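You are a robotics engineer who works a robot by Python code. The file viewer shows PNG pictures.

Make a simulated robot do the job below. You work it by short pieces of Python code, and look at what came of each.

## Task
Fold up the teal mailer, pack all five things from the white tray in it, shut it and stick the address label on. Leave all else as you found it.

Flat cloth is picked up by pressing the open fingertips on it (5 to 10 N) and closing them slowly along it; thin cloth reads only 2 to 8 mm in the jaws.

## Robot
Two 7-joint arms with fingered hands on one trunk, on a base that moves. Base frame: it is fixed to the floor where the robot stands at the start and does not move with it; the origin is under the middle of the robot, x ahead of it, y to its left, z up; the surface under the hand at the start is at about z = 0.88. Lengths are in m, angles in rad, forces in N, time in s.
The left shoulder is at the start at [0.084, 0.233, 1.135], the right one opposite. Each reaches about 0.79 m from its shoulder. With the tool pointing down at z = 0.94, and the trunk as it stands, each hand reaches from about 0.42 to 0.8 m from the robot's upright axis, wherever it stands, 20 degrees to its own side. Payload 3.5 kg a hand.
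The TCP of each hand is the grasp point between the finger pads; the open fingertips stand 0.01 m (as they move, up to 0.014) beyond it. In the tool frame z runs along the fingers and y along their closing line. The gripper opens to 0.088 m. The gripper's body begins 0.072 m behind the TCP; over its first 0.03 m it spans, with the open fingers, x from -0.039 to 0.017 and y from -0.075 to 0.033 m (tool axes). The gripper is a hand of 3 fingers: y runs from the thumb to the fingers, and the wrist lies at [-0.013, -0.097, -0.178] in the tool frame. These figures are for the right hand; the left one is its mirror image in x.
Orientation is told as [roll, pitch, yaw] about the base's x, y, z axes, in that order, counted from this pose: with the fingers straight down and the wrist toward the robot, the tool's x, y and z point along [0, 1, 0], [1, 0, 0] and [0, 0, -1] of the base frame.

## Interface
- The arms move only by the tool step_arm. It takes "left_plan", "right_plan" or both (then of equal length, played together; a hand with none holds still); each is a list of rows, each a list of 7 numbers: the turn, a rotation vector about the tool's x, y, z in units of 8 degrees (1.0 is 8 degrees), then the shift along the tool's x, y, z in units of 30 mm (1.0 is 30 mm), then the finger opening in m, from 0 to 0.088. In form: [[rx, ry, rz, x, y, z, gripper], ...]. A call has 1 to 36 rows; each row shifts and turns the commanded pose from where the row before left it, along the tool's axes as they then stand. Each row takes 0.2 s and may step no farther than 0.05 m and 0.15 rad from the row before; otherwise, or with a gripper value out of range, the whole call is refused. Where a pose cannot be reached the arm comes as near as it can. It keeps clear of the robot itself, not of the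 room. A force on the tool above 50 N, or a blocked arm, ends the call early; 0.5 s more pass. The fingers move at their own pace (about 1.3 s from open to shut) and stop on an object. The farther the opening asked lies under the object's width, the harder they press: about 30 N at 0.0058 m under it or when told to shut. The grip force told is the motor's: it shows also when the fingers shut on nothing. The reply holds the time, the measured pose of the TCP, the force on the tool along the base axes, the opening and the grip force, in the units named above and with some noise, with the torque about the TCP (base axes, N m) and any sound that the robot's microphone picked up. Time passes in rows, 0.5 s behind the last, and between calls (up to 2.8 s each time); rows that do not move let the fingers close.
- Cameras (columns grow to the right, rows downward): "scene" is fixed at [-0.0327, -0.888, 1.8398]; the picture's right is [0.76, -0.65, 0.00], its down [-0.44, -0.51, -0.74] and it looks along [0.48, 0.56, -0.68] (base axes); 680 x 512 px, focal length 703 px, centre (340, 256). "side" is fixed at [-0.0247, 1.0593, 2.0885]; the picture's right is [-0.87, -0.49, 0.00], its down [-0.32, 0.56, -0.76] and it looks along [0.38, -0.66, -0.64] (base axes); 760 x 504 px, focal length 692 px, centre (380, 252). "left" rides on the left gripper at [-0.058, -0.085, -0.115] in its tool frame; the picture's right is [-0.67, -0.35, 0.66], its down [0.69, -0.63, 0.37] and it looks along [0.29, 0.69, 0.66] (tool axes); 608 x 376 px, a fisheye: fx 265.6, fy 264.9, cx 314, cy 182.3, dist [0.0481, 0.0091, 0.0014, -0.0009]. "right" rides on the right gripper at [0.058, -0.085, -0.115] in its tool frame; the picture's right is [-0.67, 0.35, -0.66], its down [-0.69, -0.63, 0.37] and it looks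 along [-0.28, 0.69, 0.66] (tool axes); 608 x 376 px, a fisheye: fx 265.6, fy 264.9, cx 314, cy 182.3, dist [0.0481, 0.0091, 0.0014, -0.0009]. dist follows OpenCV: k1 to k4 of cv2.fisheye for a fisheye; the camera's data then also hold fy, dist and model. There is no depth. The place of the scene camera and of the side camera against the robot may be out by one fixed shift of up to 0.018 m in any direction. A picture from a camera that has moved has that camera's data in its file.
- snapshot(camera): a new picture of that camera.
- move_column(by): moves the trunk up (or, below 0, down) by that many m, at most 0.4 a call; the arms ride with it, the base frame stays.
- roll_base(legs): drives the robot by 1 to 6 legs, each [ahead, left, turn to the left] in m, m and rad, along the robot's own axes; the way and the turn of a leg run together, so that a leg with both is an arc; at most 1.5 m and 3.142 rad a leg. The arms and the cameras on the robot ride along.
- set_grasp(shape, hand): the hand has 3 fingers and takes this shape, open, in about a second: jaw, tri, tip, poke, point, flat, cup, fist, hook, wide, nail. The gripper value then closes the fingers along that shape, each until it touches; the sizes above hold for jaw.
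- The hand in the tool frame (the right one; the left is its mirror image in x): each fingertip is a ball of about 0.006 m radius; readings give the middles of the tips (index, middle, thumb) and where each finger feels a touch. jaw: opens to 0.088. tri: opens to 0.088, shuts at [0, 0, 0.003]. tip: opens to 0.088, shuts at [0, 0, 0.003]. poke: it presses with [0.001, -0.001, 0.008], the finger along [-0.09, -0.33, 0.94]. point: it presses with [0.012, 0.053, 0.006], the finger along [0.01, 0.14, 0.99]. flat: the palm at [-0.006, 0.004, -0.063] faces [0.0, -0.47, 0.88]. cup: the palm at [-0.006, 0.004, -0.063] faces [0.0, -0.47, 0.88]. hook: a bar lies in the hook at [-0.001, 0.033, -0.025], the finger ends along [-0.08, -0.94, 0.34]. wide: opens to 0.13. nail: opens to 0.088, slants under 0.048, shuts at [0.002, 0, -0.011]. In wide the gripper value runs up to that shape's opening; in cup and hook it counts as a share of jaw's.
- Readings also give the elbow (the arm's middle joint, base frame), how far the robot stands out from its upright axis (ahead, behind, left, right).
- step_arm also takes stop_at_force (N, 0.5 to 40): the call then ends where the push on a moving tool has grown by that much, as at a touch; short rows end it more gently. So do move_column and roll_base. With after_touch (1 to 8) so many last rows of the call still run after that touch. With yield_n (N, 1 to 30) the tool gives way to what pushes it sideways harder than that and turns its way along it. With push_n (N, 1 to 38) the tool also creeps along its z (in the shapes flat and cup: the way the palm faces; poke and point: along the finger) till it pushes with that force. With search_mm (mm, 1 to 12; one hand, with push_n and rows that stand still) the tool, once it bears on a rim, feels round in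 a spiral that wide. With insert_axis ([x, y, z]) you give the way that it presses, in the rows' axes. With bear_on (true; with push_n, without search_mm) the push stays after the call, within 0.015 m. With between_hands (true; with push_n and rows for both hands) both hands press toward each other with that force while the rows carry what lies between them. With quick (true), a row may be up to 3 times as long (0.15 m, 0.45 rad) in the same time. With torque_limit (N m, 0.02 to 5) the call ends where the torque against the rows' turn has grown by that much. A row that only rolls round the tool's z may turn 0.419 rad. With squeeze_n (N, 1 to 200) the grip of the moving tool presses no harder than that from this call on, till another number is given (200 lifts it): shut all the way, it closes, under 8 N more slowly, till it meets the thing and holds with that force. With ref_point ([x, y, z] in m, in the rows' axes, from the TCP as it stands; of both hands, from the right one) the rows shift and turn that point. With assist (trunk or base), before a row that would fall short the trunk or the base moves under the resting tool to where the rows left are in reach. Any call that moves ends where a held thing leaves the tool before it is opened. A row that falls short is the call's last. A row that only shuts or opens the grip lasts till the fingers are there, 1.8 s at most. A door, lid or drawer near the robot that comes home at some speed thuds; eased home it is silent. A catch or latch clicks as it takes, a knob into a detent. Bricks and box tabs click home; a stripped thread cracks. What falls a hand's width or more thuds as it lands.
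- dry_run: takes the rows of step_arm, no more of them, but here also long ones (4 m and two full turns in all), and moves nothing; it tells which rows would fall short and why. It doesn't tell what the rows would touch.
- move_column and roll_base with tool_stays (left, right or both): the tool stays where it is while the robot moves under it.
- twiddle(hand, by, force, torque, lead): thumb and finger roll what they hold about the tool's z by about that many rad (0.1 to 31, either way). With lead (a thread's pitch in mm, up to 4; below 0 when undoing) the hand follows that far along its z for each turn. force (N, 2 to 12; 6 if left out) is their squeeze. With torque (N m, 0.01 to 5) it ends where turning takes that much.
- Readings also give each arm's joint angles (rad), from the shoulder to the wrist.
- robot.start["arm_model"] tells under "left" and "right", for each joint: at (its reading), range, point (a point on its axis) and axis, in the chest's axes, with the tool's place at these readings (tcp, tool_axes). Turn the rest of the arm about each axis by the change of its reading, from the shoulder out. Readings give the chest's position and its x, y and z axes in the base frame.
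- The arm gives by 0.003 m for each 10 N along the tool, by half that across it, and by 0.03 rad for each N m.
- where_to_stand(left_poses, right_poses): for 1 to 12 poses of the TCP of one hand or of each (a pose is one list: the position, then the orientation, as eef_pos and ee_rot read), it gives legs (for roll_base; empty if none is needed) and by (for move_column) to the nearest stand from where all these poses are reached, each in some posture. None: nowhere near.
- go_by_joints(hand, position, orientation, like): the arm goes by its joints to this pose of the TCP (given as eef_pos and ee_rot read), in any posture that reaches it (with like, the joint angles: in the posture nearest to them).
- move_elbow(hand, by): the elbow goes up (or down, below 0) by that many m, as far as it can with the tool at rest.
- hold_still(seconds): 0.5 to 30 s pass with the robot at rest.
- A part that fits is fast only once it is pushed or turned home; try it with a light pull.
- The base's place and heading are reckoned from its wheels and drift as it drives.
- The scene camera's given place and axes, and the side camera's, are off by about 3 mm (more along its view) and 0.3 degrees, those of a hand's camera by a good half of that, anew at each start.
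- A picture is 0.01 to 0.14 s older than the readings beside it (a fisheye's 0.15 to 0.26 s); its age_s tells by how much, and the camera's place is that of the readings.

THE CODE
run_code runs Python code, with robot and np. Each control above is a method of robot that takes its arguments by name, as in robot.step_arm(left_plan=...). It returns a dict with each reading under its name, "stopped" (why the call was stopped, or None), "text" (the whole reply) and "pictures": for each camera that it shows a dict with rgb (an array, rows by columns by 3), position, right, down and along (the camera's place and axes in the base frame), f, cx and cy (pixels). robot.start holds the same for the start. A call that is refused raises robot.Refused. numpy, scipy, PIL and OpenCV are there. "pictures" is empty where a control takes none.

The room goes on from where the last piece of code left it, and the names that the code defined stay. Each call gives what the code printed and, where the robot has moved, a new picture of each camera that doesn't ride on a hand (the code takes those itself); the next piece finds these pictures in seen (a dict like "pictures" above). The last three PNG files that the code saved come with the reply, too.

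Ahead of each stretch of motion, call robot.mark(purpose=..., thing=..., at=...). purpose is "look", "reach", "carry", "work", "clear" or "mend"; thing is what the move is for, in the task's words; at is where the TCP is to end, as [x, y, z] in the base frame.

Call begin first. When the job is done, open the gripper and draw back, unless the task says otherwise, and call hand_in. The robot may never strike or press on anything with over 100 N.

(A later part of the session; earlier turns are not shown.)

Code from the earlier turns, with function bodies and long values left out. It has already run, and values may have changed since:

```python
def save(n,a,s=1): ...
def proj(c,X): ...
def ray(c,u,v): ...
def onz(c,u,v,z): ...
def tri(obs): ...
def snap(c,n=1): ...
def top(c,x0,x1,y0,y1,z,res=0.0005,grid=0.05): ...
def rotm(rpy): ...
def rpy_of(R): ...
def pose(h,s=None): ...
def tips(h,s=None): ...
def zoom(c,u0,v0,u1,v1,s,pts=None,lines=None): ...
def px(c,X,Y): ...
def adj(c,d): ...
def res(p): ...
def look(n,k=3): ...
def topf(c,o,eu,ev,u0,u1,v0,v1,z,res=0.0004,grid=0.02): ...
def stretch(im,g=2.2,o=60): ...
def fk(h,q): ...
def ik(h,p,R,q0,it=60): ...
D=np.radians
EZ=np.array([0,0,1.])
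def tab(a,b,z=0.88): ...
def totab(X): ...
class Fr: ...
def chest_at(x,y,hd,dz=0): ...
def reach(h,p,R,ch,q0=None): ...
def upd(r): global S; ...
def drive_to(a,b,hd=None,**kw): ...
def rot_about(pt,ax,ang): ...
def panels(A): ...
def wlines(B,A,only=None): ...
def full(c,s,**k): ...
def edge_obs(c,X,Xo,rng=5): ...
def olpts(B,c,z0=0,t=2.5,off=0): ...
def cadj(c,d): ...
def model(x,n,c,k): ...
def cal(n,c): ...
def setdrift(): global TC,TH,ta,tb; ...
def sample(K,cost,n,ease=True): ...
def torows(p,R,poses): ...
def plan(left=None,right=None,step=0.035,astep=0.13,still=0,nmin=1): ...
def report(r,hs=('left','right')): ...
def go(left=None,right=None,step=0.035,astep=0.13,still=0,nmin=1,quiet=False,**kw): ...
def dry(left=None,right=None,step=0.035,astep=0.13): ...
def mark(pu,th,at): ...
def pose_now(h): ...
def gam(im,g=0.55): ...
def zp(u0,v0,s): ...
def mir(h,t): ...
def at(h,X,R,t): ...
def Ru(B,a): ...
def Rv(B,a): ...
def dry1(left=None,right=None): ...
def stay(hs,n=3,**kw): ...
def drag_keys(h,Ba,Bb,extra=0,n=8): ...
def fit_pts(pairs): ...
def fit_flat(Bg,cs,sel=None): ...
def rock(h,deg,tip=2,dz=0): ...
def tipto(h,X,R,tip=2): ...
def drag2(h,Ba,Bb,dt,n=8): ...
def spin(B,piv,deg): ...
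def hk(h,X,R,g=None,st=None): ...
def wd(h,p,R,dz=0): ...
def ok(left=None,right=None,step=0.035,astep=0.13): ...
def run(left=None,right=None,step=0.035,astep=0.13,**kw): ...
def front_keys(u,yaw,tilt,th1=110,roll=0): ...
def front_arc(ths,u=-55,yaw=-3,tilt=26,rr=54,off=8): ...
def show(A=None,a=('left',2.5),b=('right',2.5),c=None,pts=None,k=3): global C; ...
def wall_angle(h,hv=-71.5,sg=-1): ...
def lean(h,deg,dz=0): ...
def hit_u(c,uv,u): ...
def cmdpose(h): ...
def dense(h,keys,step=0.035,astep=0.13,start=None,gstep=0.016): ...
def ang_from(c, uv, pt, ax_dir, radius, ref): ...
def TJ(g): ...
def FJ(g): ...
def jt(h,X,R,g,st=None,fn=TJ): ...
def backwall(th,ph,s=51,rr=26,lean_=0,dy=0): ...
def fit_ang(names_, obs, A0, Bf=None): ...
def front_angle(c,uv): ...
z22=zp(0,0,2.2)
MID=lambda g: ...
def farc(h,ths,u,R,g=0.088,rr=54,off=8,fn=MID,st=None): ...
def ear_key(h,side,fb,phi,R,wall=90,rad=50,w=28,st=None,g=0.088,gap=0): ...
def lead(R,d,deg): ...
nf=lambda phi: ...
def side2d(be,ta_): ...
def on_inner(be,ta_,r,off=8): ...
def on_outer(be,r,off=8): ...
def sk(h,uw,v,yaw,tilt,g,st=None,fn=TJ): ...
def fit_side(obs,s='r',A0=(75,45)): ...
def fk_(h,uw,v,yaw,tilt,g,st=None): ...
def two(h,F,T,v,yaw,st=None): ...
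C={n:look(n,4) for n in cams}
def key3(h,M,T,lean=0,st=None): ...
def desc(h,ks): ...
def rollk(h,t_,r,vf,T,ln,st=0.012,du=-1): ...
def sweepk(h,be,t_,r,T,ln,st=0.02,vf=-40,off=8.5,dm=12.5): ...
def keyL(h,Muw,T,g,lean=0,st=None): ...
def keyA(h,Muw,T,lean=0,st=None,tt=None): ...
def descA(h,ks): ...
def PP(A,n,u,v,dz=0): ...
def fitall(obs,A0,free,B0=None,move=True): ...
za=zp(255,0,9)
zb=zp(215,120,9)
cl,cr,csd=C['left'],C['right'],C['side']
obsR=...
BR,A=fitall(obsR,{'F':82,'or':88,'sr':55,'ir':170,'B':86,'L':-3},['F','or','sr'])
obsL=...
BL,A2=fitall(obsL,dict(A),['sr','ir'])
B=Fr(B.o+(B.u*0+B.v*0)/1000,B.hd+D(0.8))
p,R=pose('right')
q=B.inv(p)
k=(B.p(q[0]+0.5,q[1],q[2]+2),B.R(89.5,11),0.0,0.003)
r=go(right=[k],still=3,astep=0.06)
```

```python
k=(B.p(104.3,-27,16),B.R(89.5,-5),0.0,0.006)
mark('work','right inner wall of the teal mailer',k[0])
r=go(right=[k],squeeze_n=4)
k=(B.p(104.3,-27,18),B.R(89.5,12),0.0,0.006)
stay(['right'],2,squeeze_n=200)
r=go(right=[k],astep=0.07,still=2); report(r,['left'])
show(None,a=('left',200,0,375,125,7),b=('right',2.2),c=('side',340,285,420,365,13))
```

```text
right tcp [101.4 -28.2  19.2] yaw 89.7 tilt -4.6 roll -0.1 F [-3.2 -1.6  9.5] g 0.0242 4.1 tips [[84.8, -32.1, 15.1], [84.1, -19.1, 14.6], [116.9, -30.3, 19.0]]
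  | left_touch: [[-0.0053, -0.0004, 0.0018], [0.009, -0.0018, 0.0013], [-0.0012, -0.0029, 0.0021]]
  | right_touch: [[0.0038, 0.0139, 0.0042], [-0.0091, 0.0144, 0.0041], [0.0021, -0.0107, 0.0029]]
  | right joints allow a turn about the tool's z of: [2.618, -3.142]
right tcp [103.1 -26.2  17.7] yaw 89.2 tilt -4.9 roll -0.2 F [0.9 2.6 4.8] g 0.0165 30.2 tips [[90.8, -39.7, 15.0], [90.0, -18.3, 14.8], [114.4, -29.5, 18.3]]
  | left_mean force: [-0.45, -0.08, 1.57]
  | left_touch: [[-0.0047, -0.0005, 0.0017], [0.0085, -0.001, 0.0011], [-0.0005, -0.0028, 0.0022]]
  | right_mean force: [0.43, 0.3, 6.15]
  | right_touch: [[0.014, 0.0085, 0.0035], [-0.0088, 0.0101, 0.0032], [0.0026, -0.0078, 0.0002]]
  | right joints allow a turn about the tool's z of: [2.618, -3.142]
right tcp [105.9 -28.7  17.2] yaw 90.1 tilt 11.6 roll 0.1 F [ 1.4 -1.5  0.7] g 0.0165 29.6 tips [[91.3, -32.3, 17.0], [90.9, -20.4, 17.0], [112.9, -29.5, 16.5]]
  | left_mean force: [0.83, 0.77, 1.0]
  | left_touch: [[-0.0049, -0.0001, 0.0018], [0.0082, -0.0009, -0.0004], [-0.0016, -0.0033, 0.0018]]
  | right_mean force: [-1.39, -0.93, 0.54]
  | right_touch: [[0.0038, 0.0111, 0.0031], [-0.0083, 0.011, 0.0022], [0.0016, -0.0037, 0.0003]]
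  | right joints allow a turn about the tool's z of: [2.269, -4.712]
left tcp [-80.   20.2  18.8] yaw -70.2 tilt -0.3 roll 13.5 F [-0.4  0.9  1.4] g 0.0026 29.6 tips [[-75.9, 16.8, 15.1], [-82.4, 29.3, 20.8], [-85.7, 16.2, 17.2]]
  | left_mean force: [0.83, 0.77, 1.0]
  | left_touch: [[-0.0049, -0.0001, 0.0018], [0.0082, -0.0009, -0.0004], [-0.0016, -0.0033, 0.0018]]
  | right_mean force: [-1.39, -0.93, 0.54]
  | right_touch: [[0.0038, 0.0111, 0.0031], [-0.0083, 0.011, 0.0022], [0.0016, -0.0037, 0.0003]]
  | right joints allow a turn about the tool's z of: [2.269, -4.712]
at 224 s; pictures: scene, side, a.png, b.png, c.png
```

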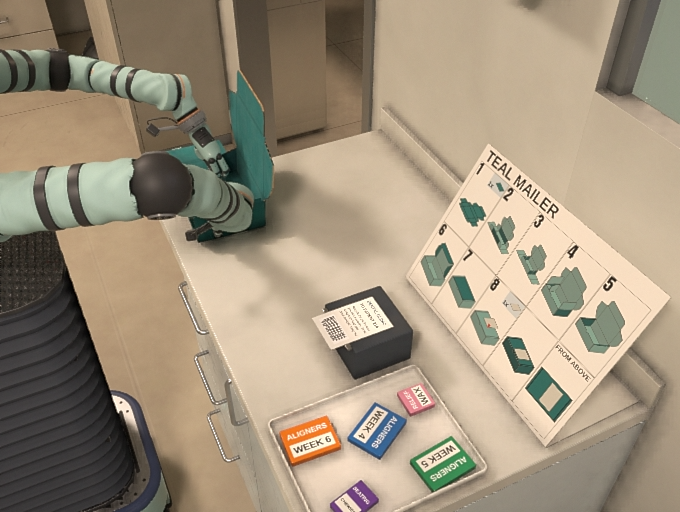

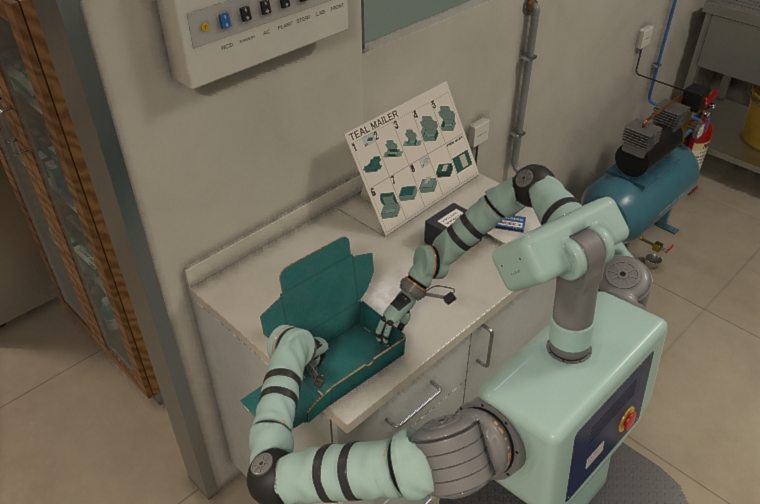

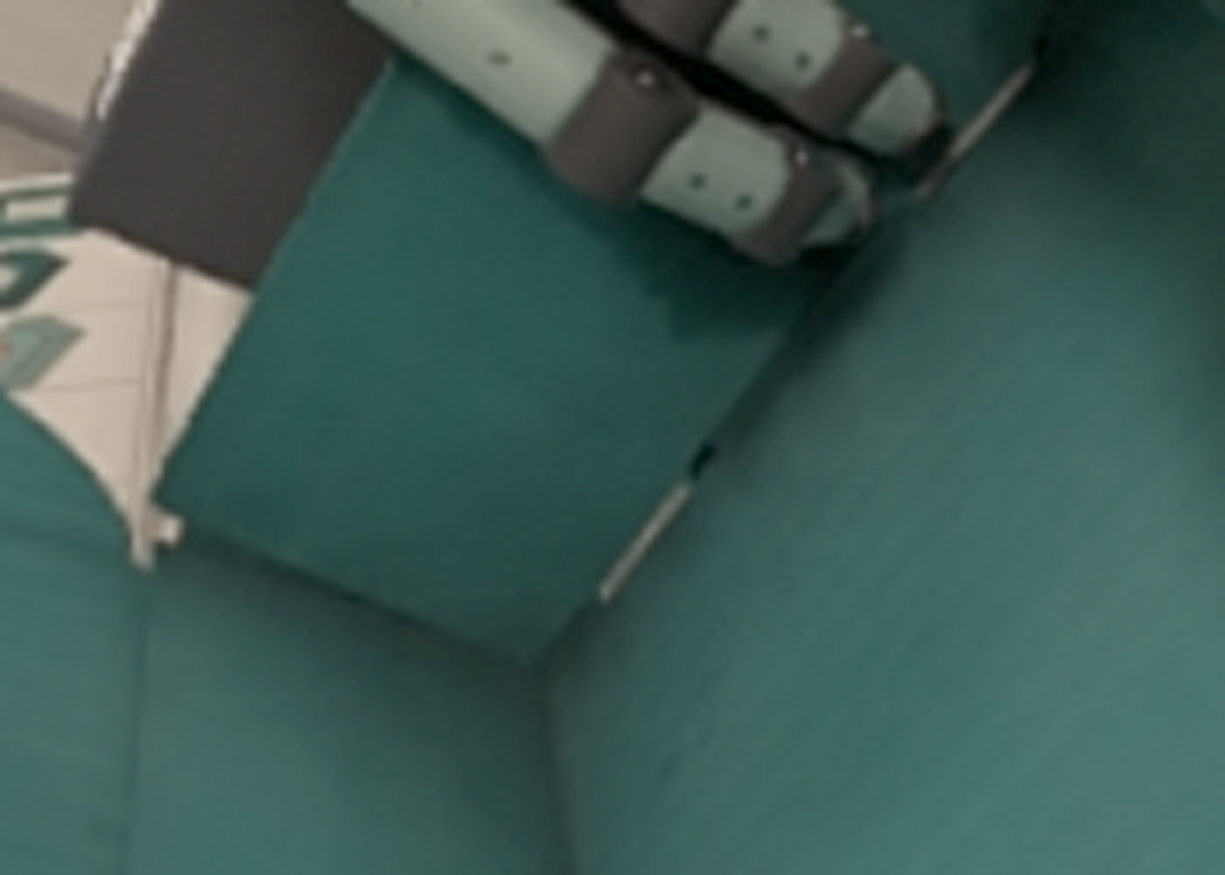

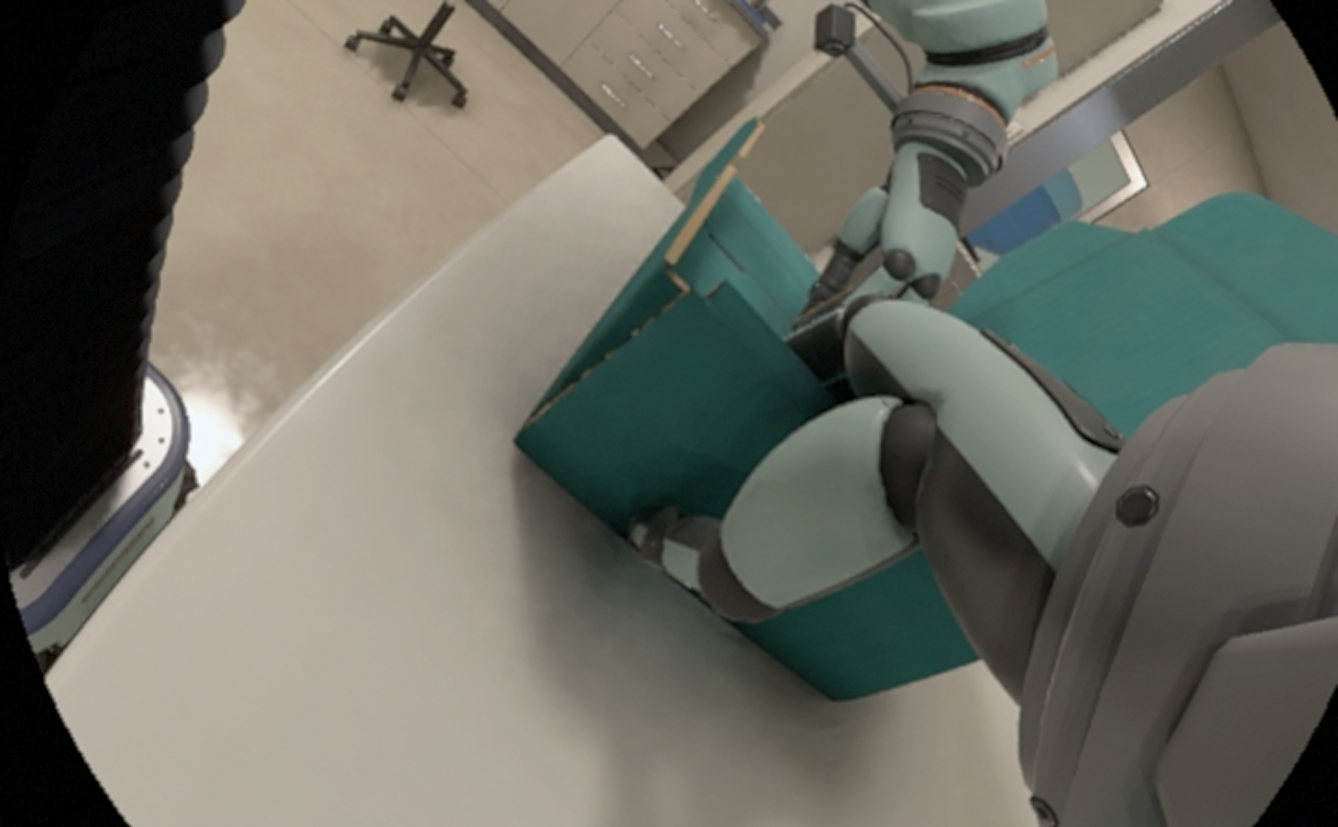

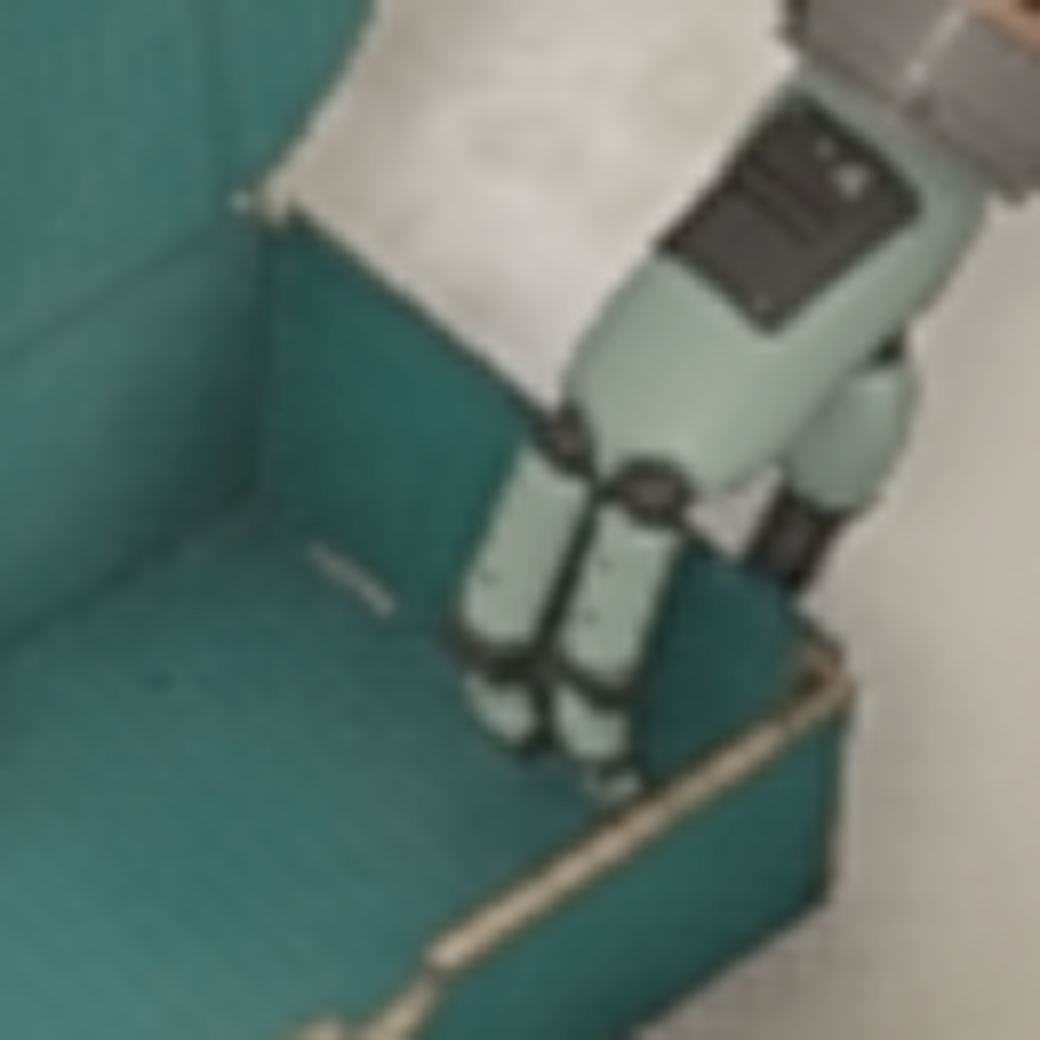

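```python
print([k for k in robot.start.keys() if 'left' not in k and 'right' not in k])
print(r['text'][-600:])
k=(B.p(103.5,-28,12),B.R(89.5,-4),0.0,0.003)
mark('work','top of the right side wall of the teal mailer',k[0])
r=go(right=[k],astep=0.07,still=2,stop_at_force=24); report(r,['left'])
print(r['text'][-700:])
show(None,a=('left',200,0,375,125,7),b=('right',2.2),c=('side',340,285,420,365,13))
```

```text
['stopped', 'text', 'time_s', 'robot x, y, heading', 'stands out', 'chest position', 'chest axes', 'pictures', 'arm_model']
43, 0.0032], [-0.0083, 0.0147, 0.0032], [0.0008, -0.007, -0.0007]]
right_touch: [[0.0038, 0.0111, 0.0031], [-0.0083, 0.011, 0.0022], [0.0016, -0.0037, 0.0003]]
right_joint angles: [1.717, 0.826, -2.124, 1.627, 0.091, 0.426, 1.133]
right_elbow: [0.2858, -0.1377, 1.2519]
right joints allow a turn about the tool's z of: [2.269, -4.712]
trunk travel left (down, up): [-0.273, 0.182]
robot x, y, heading: [0.0612, 0.2955, -0.282]
stands out: [0.56, 0.232, 0.48, 0.427]
chest position: [0.0608, 0.293, 1.1973]
chest axes: [[0.9573, -0.2739, -0.0921], [0.2751, 0.9614, -0.0001], [0.0886, -0.0252, 0.9958]]
right tcp [103.  -24.7  16.8] yaw 89.2 tilt -3.5 roll -0.2 F [ 4.1  1.1 11.5] g 0.015 30.2 tips [[92.6, -33.2, 14.5], [90.8, -16.4, 15.8], [113.1, -26.8, 16.3]]
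  | left_mean force: [2.43, 0.94, 0.96]
  | left_touch: [[-0.0052, -0.0001, 0.0023], [0.0095, -0.001, 0.0006], [-0.0009, -0.0031, 0.002]]
  | right_mean force: [-3.74, -2.98, 12.05]
  | right_touch: [[0.0076, 0.0069, 0.0015], [-0.0087, 0.0081, 0.0022], [0.0022, -0.0058, 0.0008]]
  | right joints allow a turn about the tool's z of: [2.618, -3.316]
left tcp [-80.   20.   18.7] yaw -70.2 tilt -0.3 roll 13.5 F [-1.  -0.2  1.6] g 0.0026 29.6 tips [[-75.5, 18.0, 16.1], [-81.6, 29.6, 21.3], [-86.6, 16.6, 17.9]]
  | left_mean force: [2.43, 0.94, 0.96]
  | left_touch: [[-0.0052, -0.0001, 0.0023], [0.0095, -0.001, 0.0006], [-0.0009, -0.0031, 0.002]]
  | right_mean force: [-3.74, -2.98, 12.05]
  | right_touch: [[0.0076, 0.0069, 0.0015], [-0.0087, 0.0081, 0.0022], [0.0022, -0.0058, 0.0008]]
  | right joints allow a turn about the tool's z of: [2.618, -3.316]
.06]
right_grip_width: 0.015
right_gripper_force: 30.2
right_shape: jaw
right_fingertips: [[0.0087, 0.0104, 0.0016], [-0.0081, 0.0124, 0.0003], [0.002, -0.01, 0.0011]]
right_touch: [[0.0076, 0.0069, 0.0015], [-0.0087, 0.0081, 0.0022], [0.0022, -0.0058, 0.0008]]
right_joint angles: [1.962, 0.607, -2.375, 1.607, 0.119, 0.37, 1.377]
right_elbow: [0.315, -0.0642, 1.3017]
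right joints allow a turn about the tool's z of: [2.618, -3.316]
trunk travel left (down, up): [-0.273, 0.182]
robot x, y, heading: [0.0612, 0.2954, -0.282]
stands out: [0.561, 0.232, 0.48, 0.34]
chest position: [0.0599, 0.2942, 1.1971]
chest axes: [[0.9574, -0.2738, -0.0912], [0.275, 0.9614, -0.0001], [0.0877, -0.0249, 0.9958]]
at 226 s; pictures: scene, side, a.png, b.png, c.png
```

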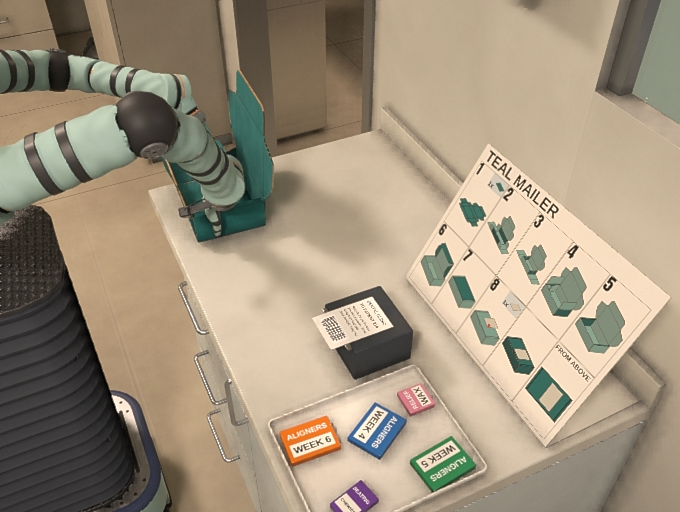

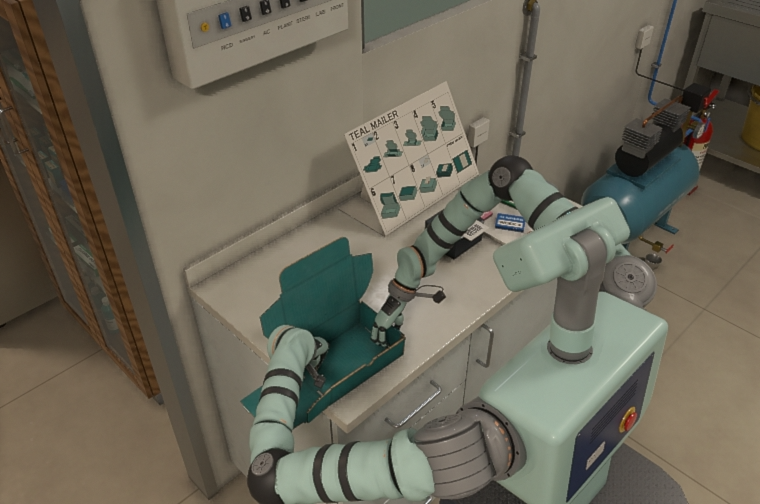

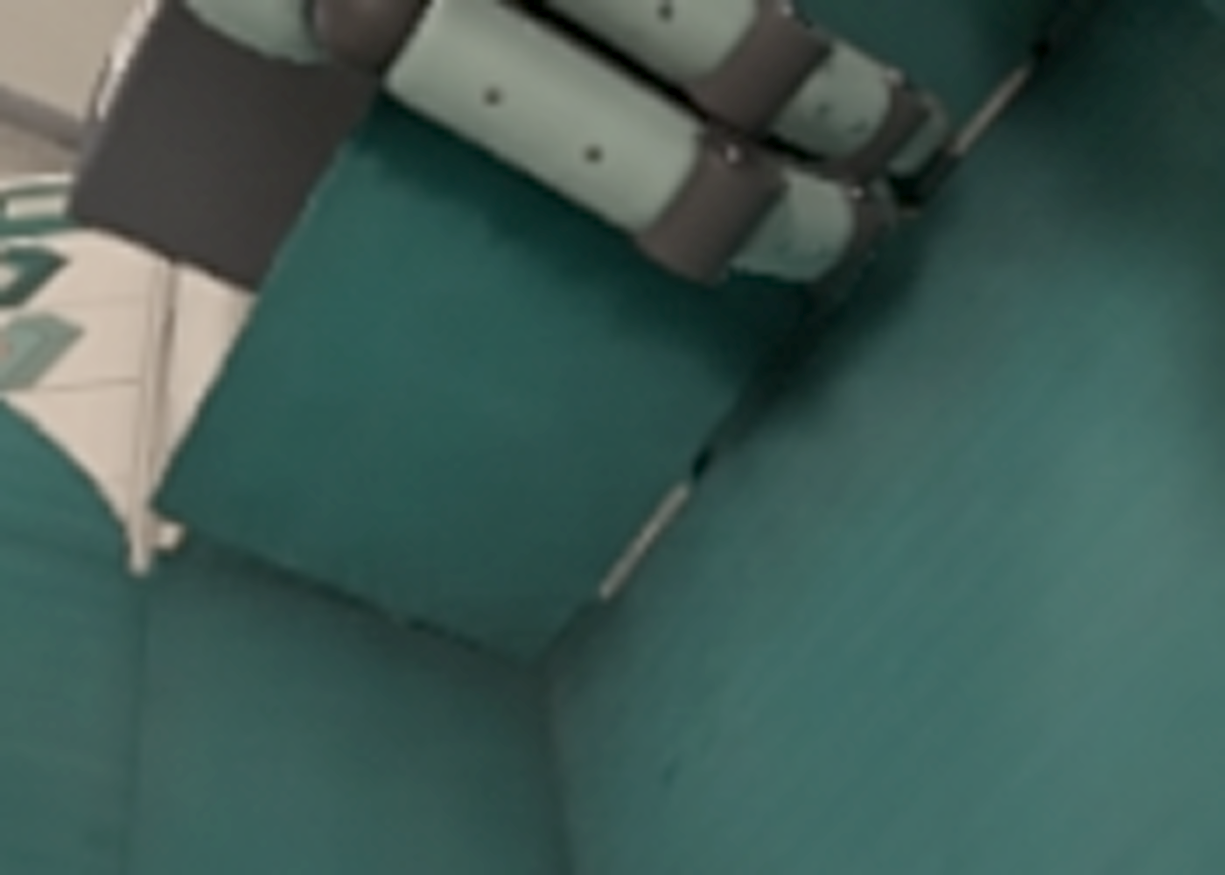

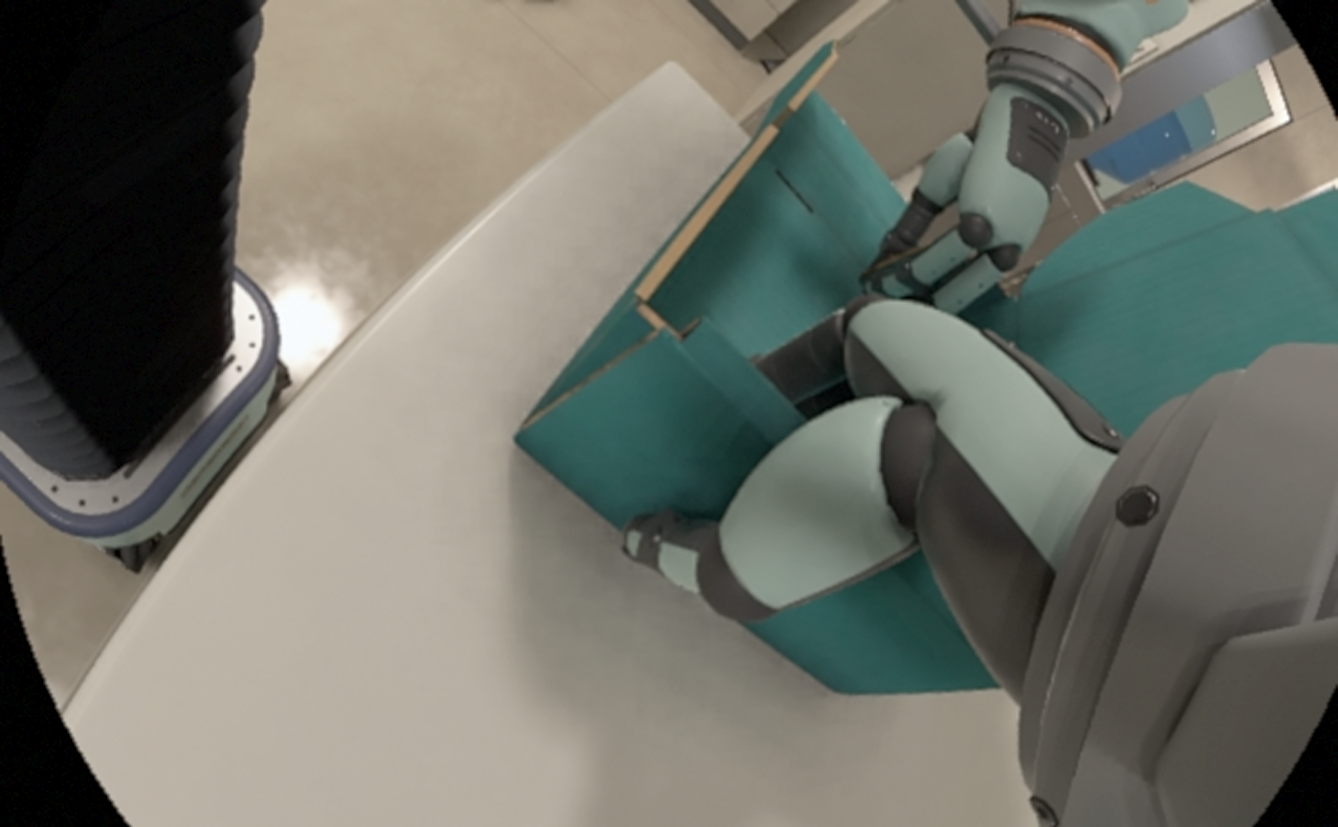

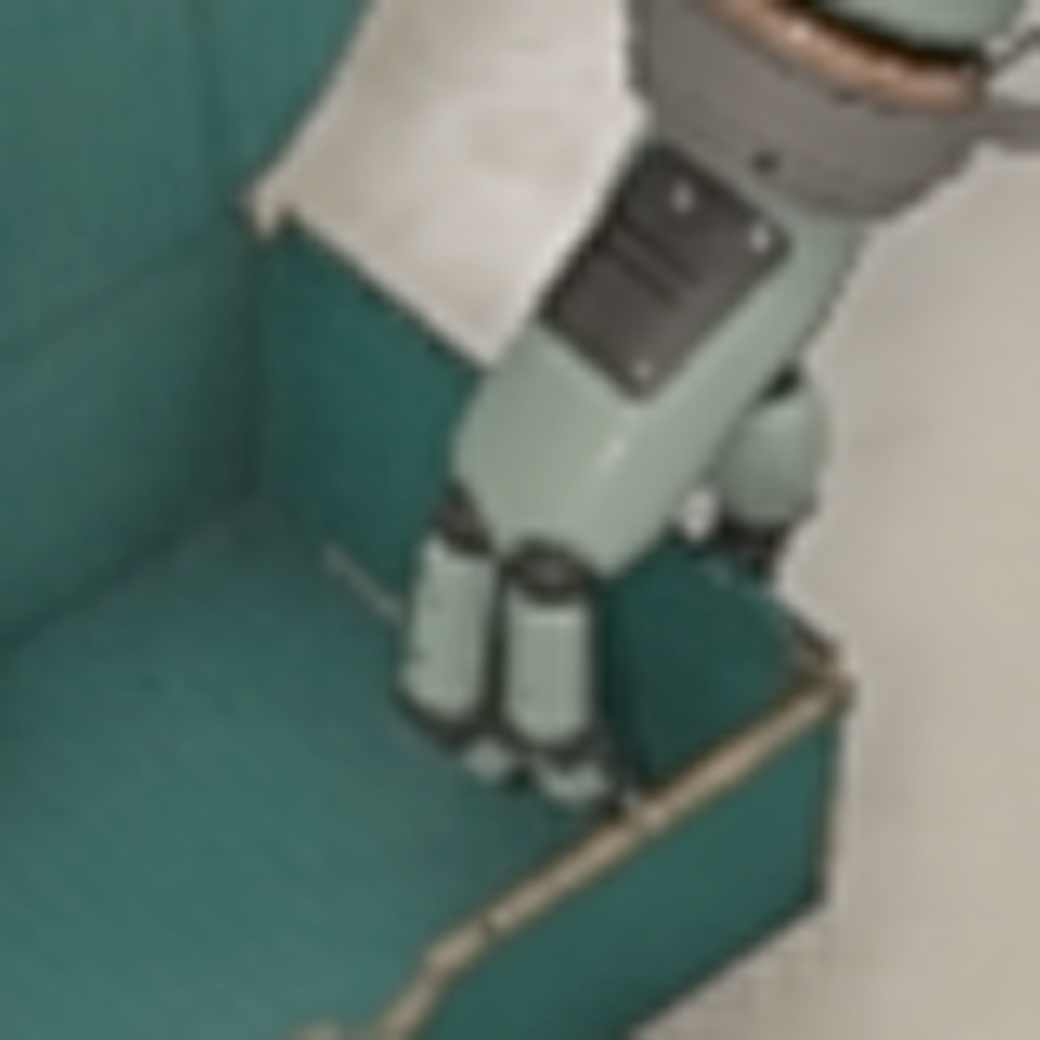

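```python
mark('work','top of the right side wall of the teal mailer',B.p(103,-25,13))
r=stay(['right'],6,push_n=30); report(r,['left'])
print(r['right_ft_torque'] if 'right_ft_torque' in r else [k for k in r])
show(None,a=('left',200,0,375,125,7),b=('right',2.2),c=('side',340,285,420,365,13))
```

```text
right tcp [102.5 -27.   11.6] yaw 89.0 tilt -3.4 roll -0.3 F [ 5.1 -0.1 24.4] g 0.0154 30.1 tips [[94.5, -33.7, 11.0], [92.1, -17.7, 10.9], [112.5, -27.2, 11.9]]
  | left_mean force: [2.71, 1.17, 0.3]
  | left_touch: [[-0.0048, 0.0002, 0.0017], [0.0087, -0.0003, 0.0004], [-0.0011, -0.003, 0.0021]]
  | right_mean force: [-0.96, -4.77, 23.29]
  | right_touch: [[0.0058, 0.0059, 0.0008], [-0.0091, 0.006, 0.0001], [0.0011, -0.0058, 0.0]]
  | right joints allow a turn about the tool's z of: [2.618, -3.316]
left tcp [-80.5  20.7  18.7] yaw -70.2 tilt -0.3 roll 13.4 F [-1.7  1.8  0.9] g 0.0028 29.6 tips [[-76.0, 18.7, 16.1], [-81.4, 29.4, 20.9], [-87.1, 17.4, 17.9]]
  | left_mean force: [2.71, 1.17, 0.3]
  | left_touch: [[-0.0048, 0.0002, 0.0017], [0.0087, -0.0003, 0.0004], [-0.0011, -0.003, 0.0021]]
  | right_mean force: [-0.96, -4.77, 23.29]
  | right_touch: [[0.0058, 0.0059, 0.0008], [-0.0091, 0.006, 0.0001], [0.0011, -0.0058, 0.0]]
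  | right joints allow a turn about the tool's z of: [2.618, -3.316]
['stopped', 'text', 'time_s', 'left_eef_pos', 'left_ee_rot', 'left_ft_force', 'left_mean force', 'left_torque', 'left_grip_width', 'left_gripper_force', 'left_shape', 'left_fingertips', 'left_touch', 'left_joint angles', 'left_elbow', 'right_eef_pos', 'right_ee_rot', 'right_ft_force', 'right_mean force', 'right_torque', 'right_grip_width', 'right_gripper_force', 'right_shape', 'right_fingertips', 'right_touch', 'right_joint angles', 'right_elbow', "right joints allow a turn about the tool's z of", 'trunk travel left (down, up)', 'robot x, y, heading', 'stands out', 'chest position', 'chest axes', 'pictures']
at 227 s; pictures: scene, side, a.png, b.png, c.png
```

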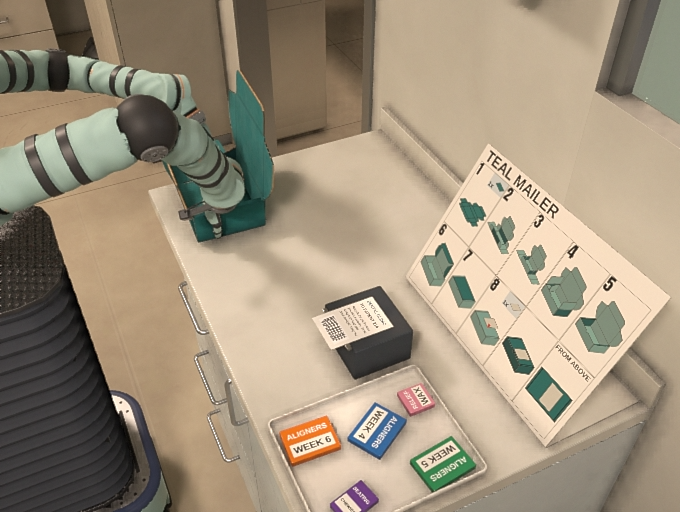

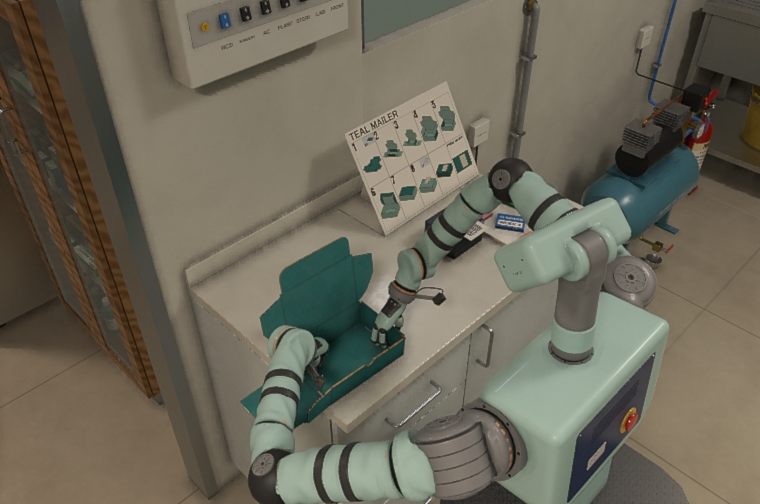

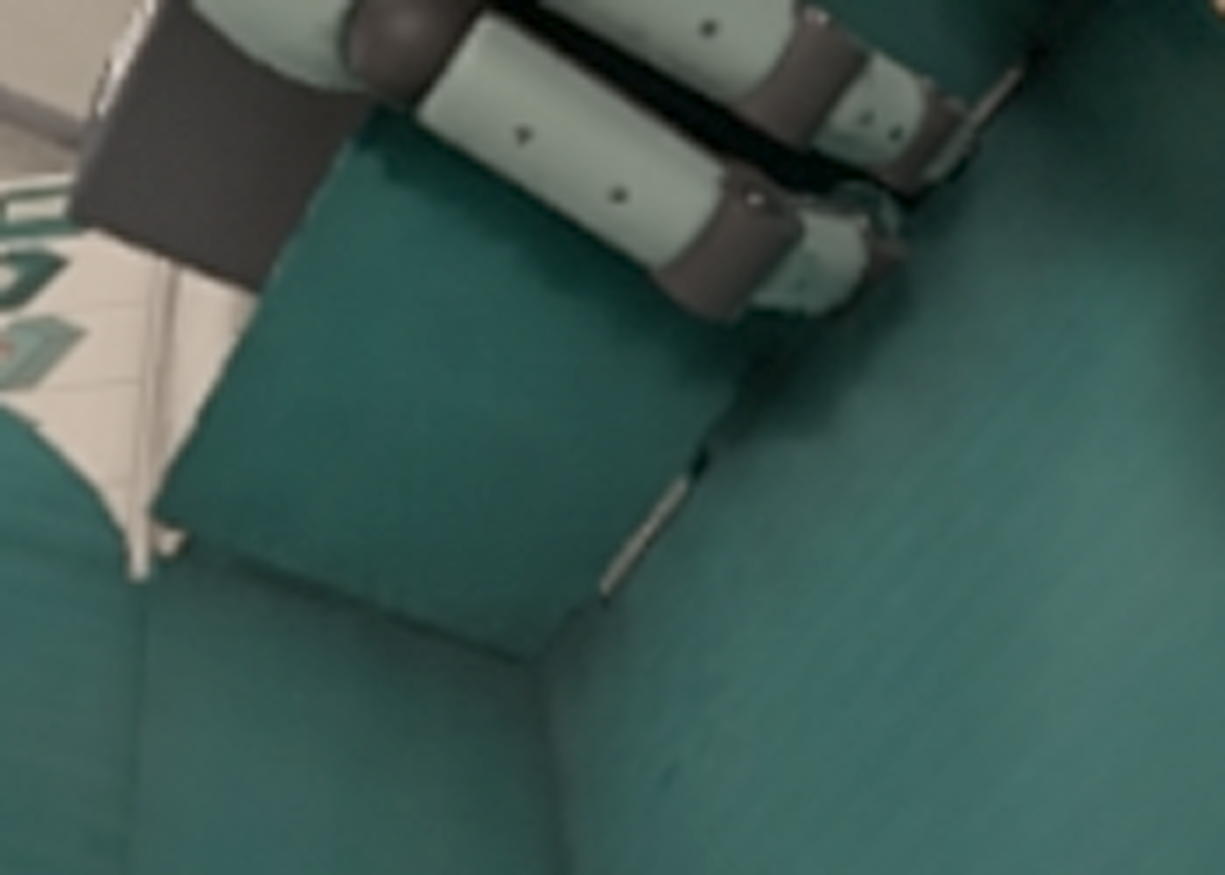

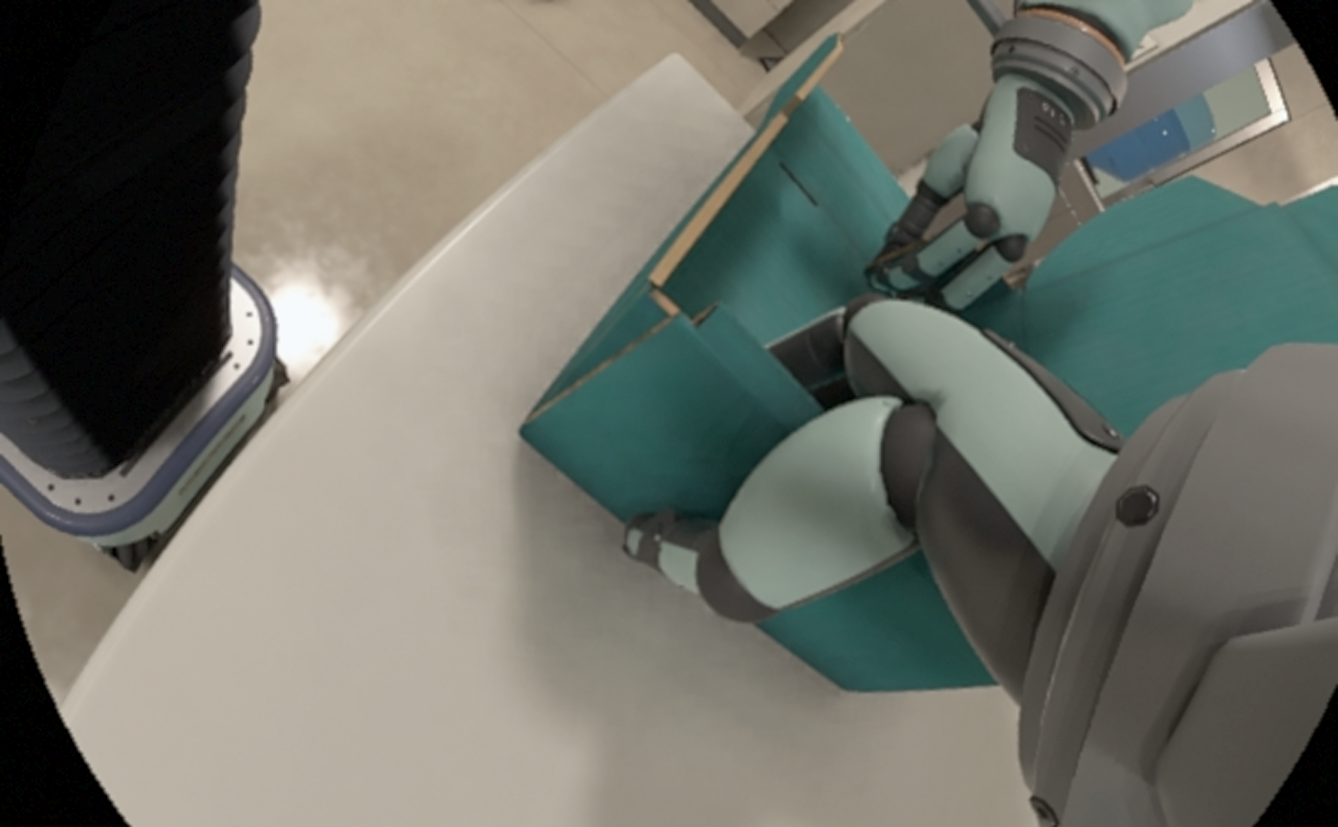

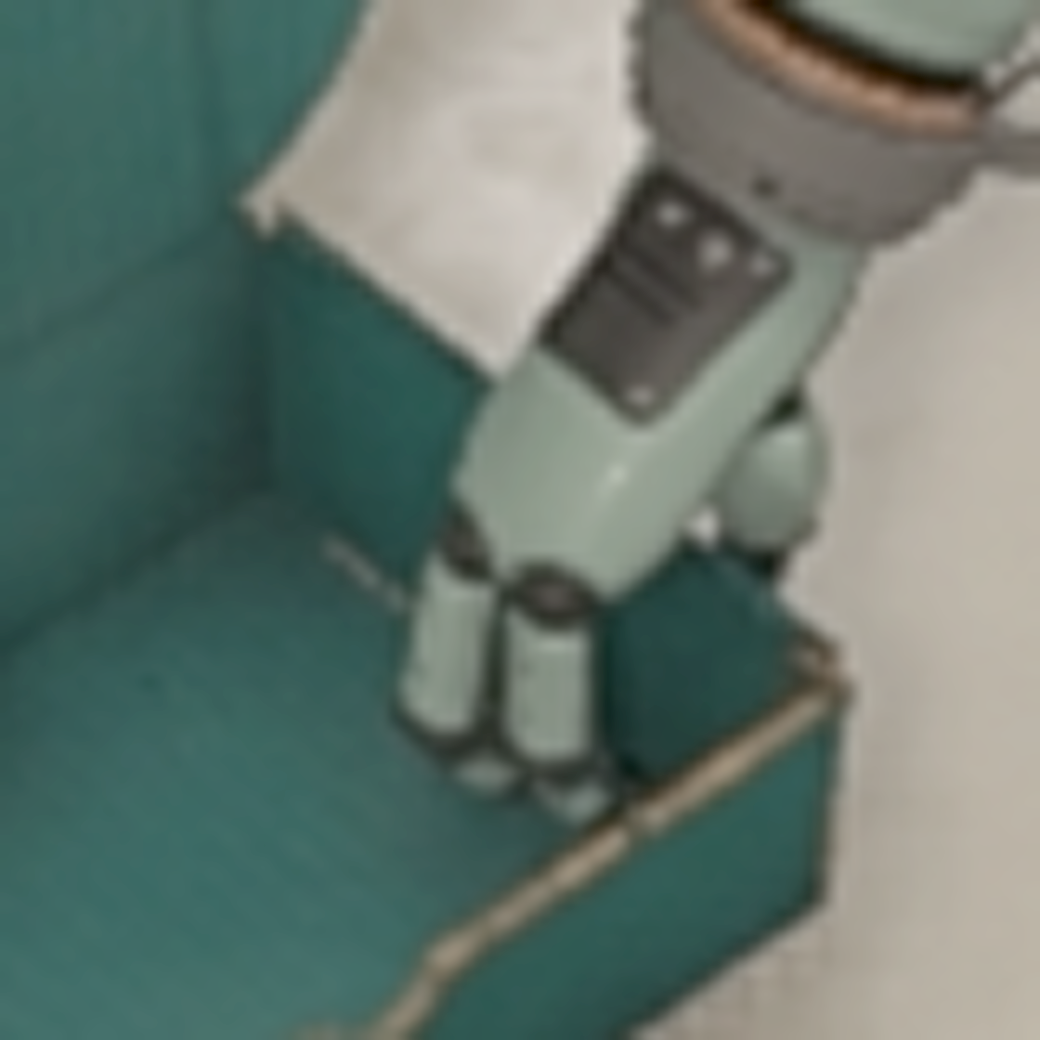

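```python
print(r['right_torque'])
pl,Rl=cmdpose('left'); tgt=pl-0.0036*EZ-0.0005*B.v
mark('work','back wall of the teal mailer',tgt)
r=go(left=[(tgt,Rl,0.0,0.004)],still=2); report(r,['right'])
for n in ('left','right'): C[n]=look(n,8)
save('a.png',gam(zoom(C['left'],255,0,375,115,9),0.5))
save('b.png',gam(zoom(C['right'],225,110,355,215,9),0.5))
```

```text
[0.05, 0.06, 0.01]
left tcp [-79.   20.7  18.7] yaw -70.2 tilt -0.1 roll 13.6 F [-1.8  0.8  6.3] g 0.0023 30.7 tips [[-74.5, 18.7, 16.1], [-80.1, 29.0, 21.1], [-85.6, 17.3, 17.9]]
  | left_mean force: [1.56, 0.62, 5.86]
  | left_touch: [[-0.005, 0.0011, 0.0007], [0.0089, -0.0023, 0.0002], [-0.0013, -0.0028, 0.0018]]
  | right_mean force: [-1.05, -4.45, 24.74]
  | right_touch: [[0.0063, 0.0062, 0.0007], [-0.0093, 0.006, -0.0009], [0.0006, -0.006, 0.0003]]
  | left joints allow a turn about the tool's z of: [3.84, -2.618]
right tcp [102.6 -27.1  11.2] yaw 89.0 tilt -3.4 roll -0.3 F [ 4.5  0.1 25. ] g 0.0154 29.8 tips [[94.6, -33.8, 10.6], [92.1, -17.8, 10.5], [111.4, -28.0, 12.1]]
  | left_mean force: [1.56, 0.62, 5.86]
  | left_touch: [[-0.005, 0.0011, 0.0007], [0.0089, -0.0023, 0.0002], [-0.0013, -0.0028, 0.0018]]
  | right_mean force: [-1.05, -4.45, 24.74]
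  | right_touch: [[0.0063, 0.0062, 0.0007], [-0.0093, 0.006, -0.0009], [0.0006, -0.006, 0.0003]]
  | left joints allow a turn about the tool's z of: [3.84, -2.618]
at 228 s; pictures: scene, side, a.png, b.png
```

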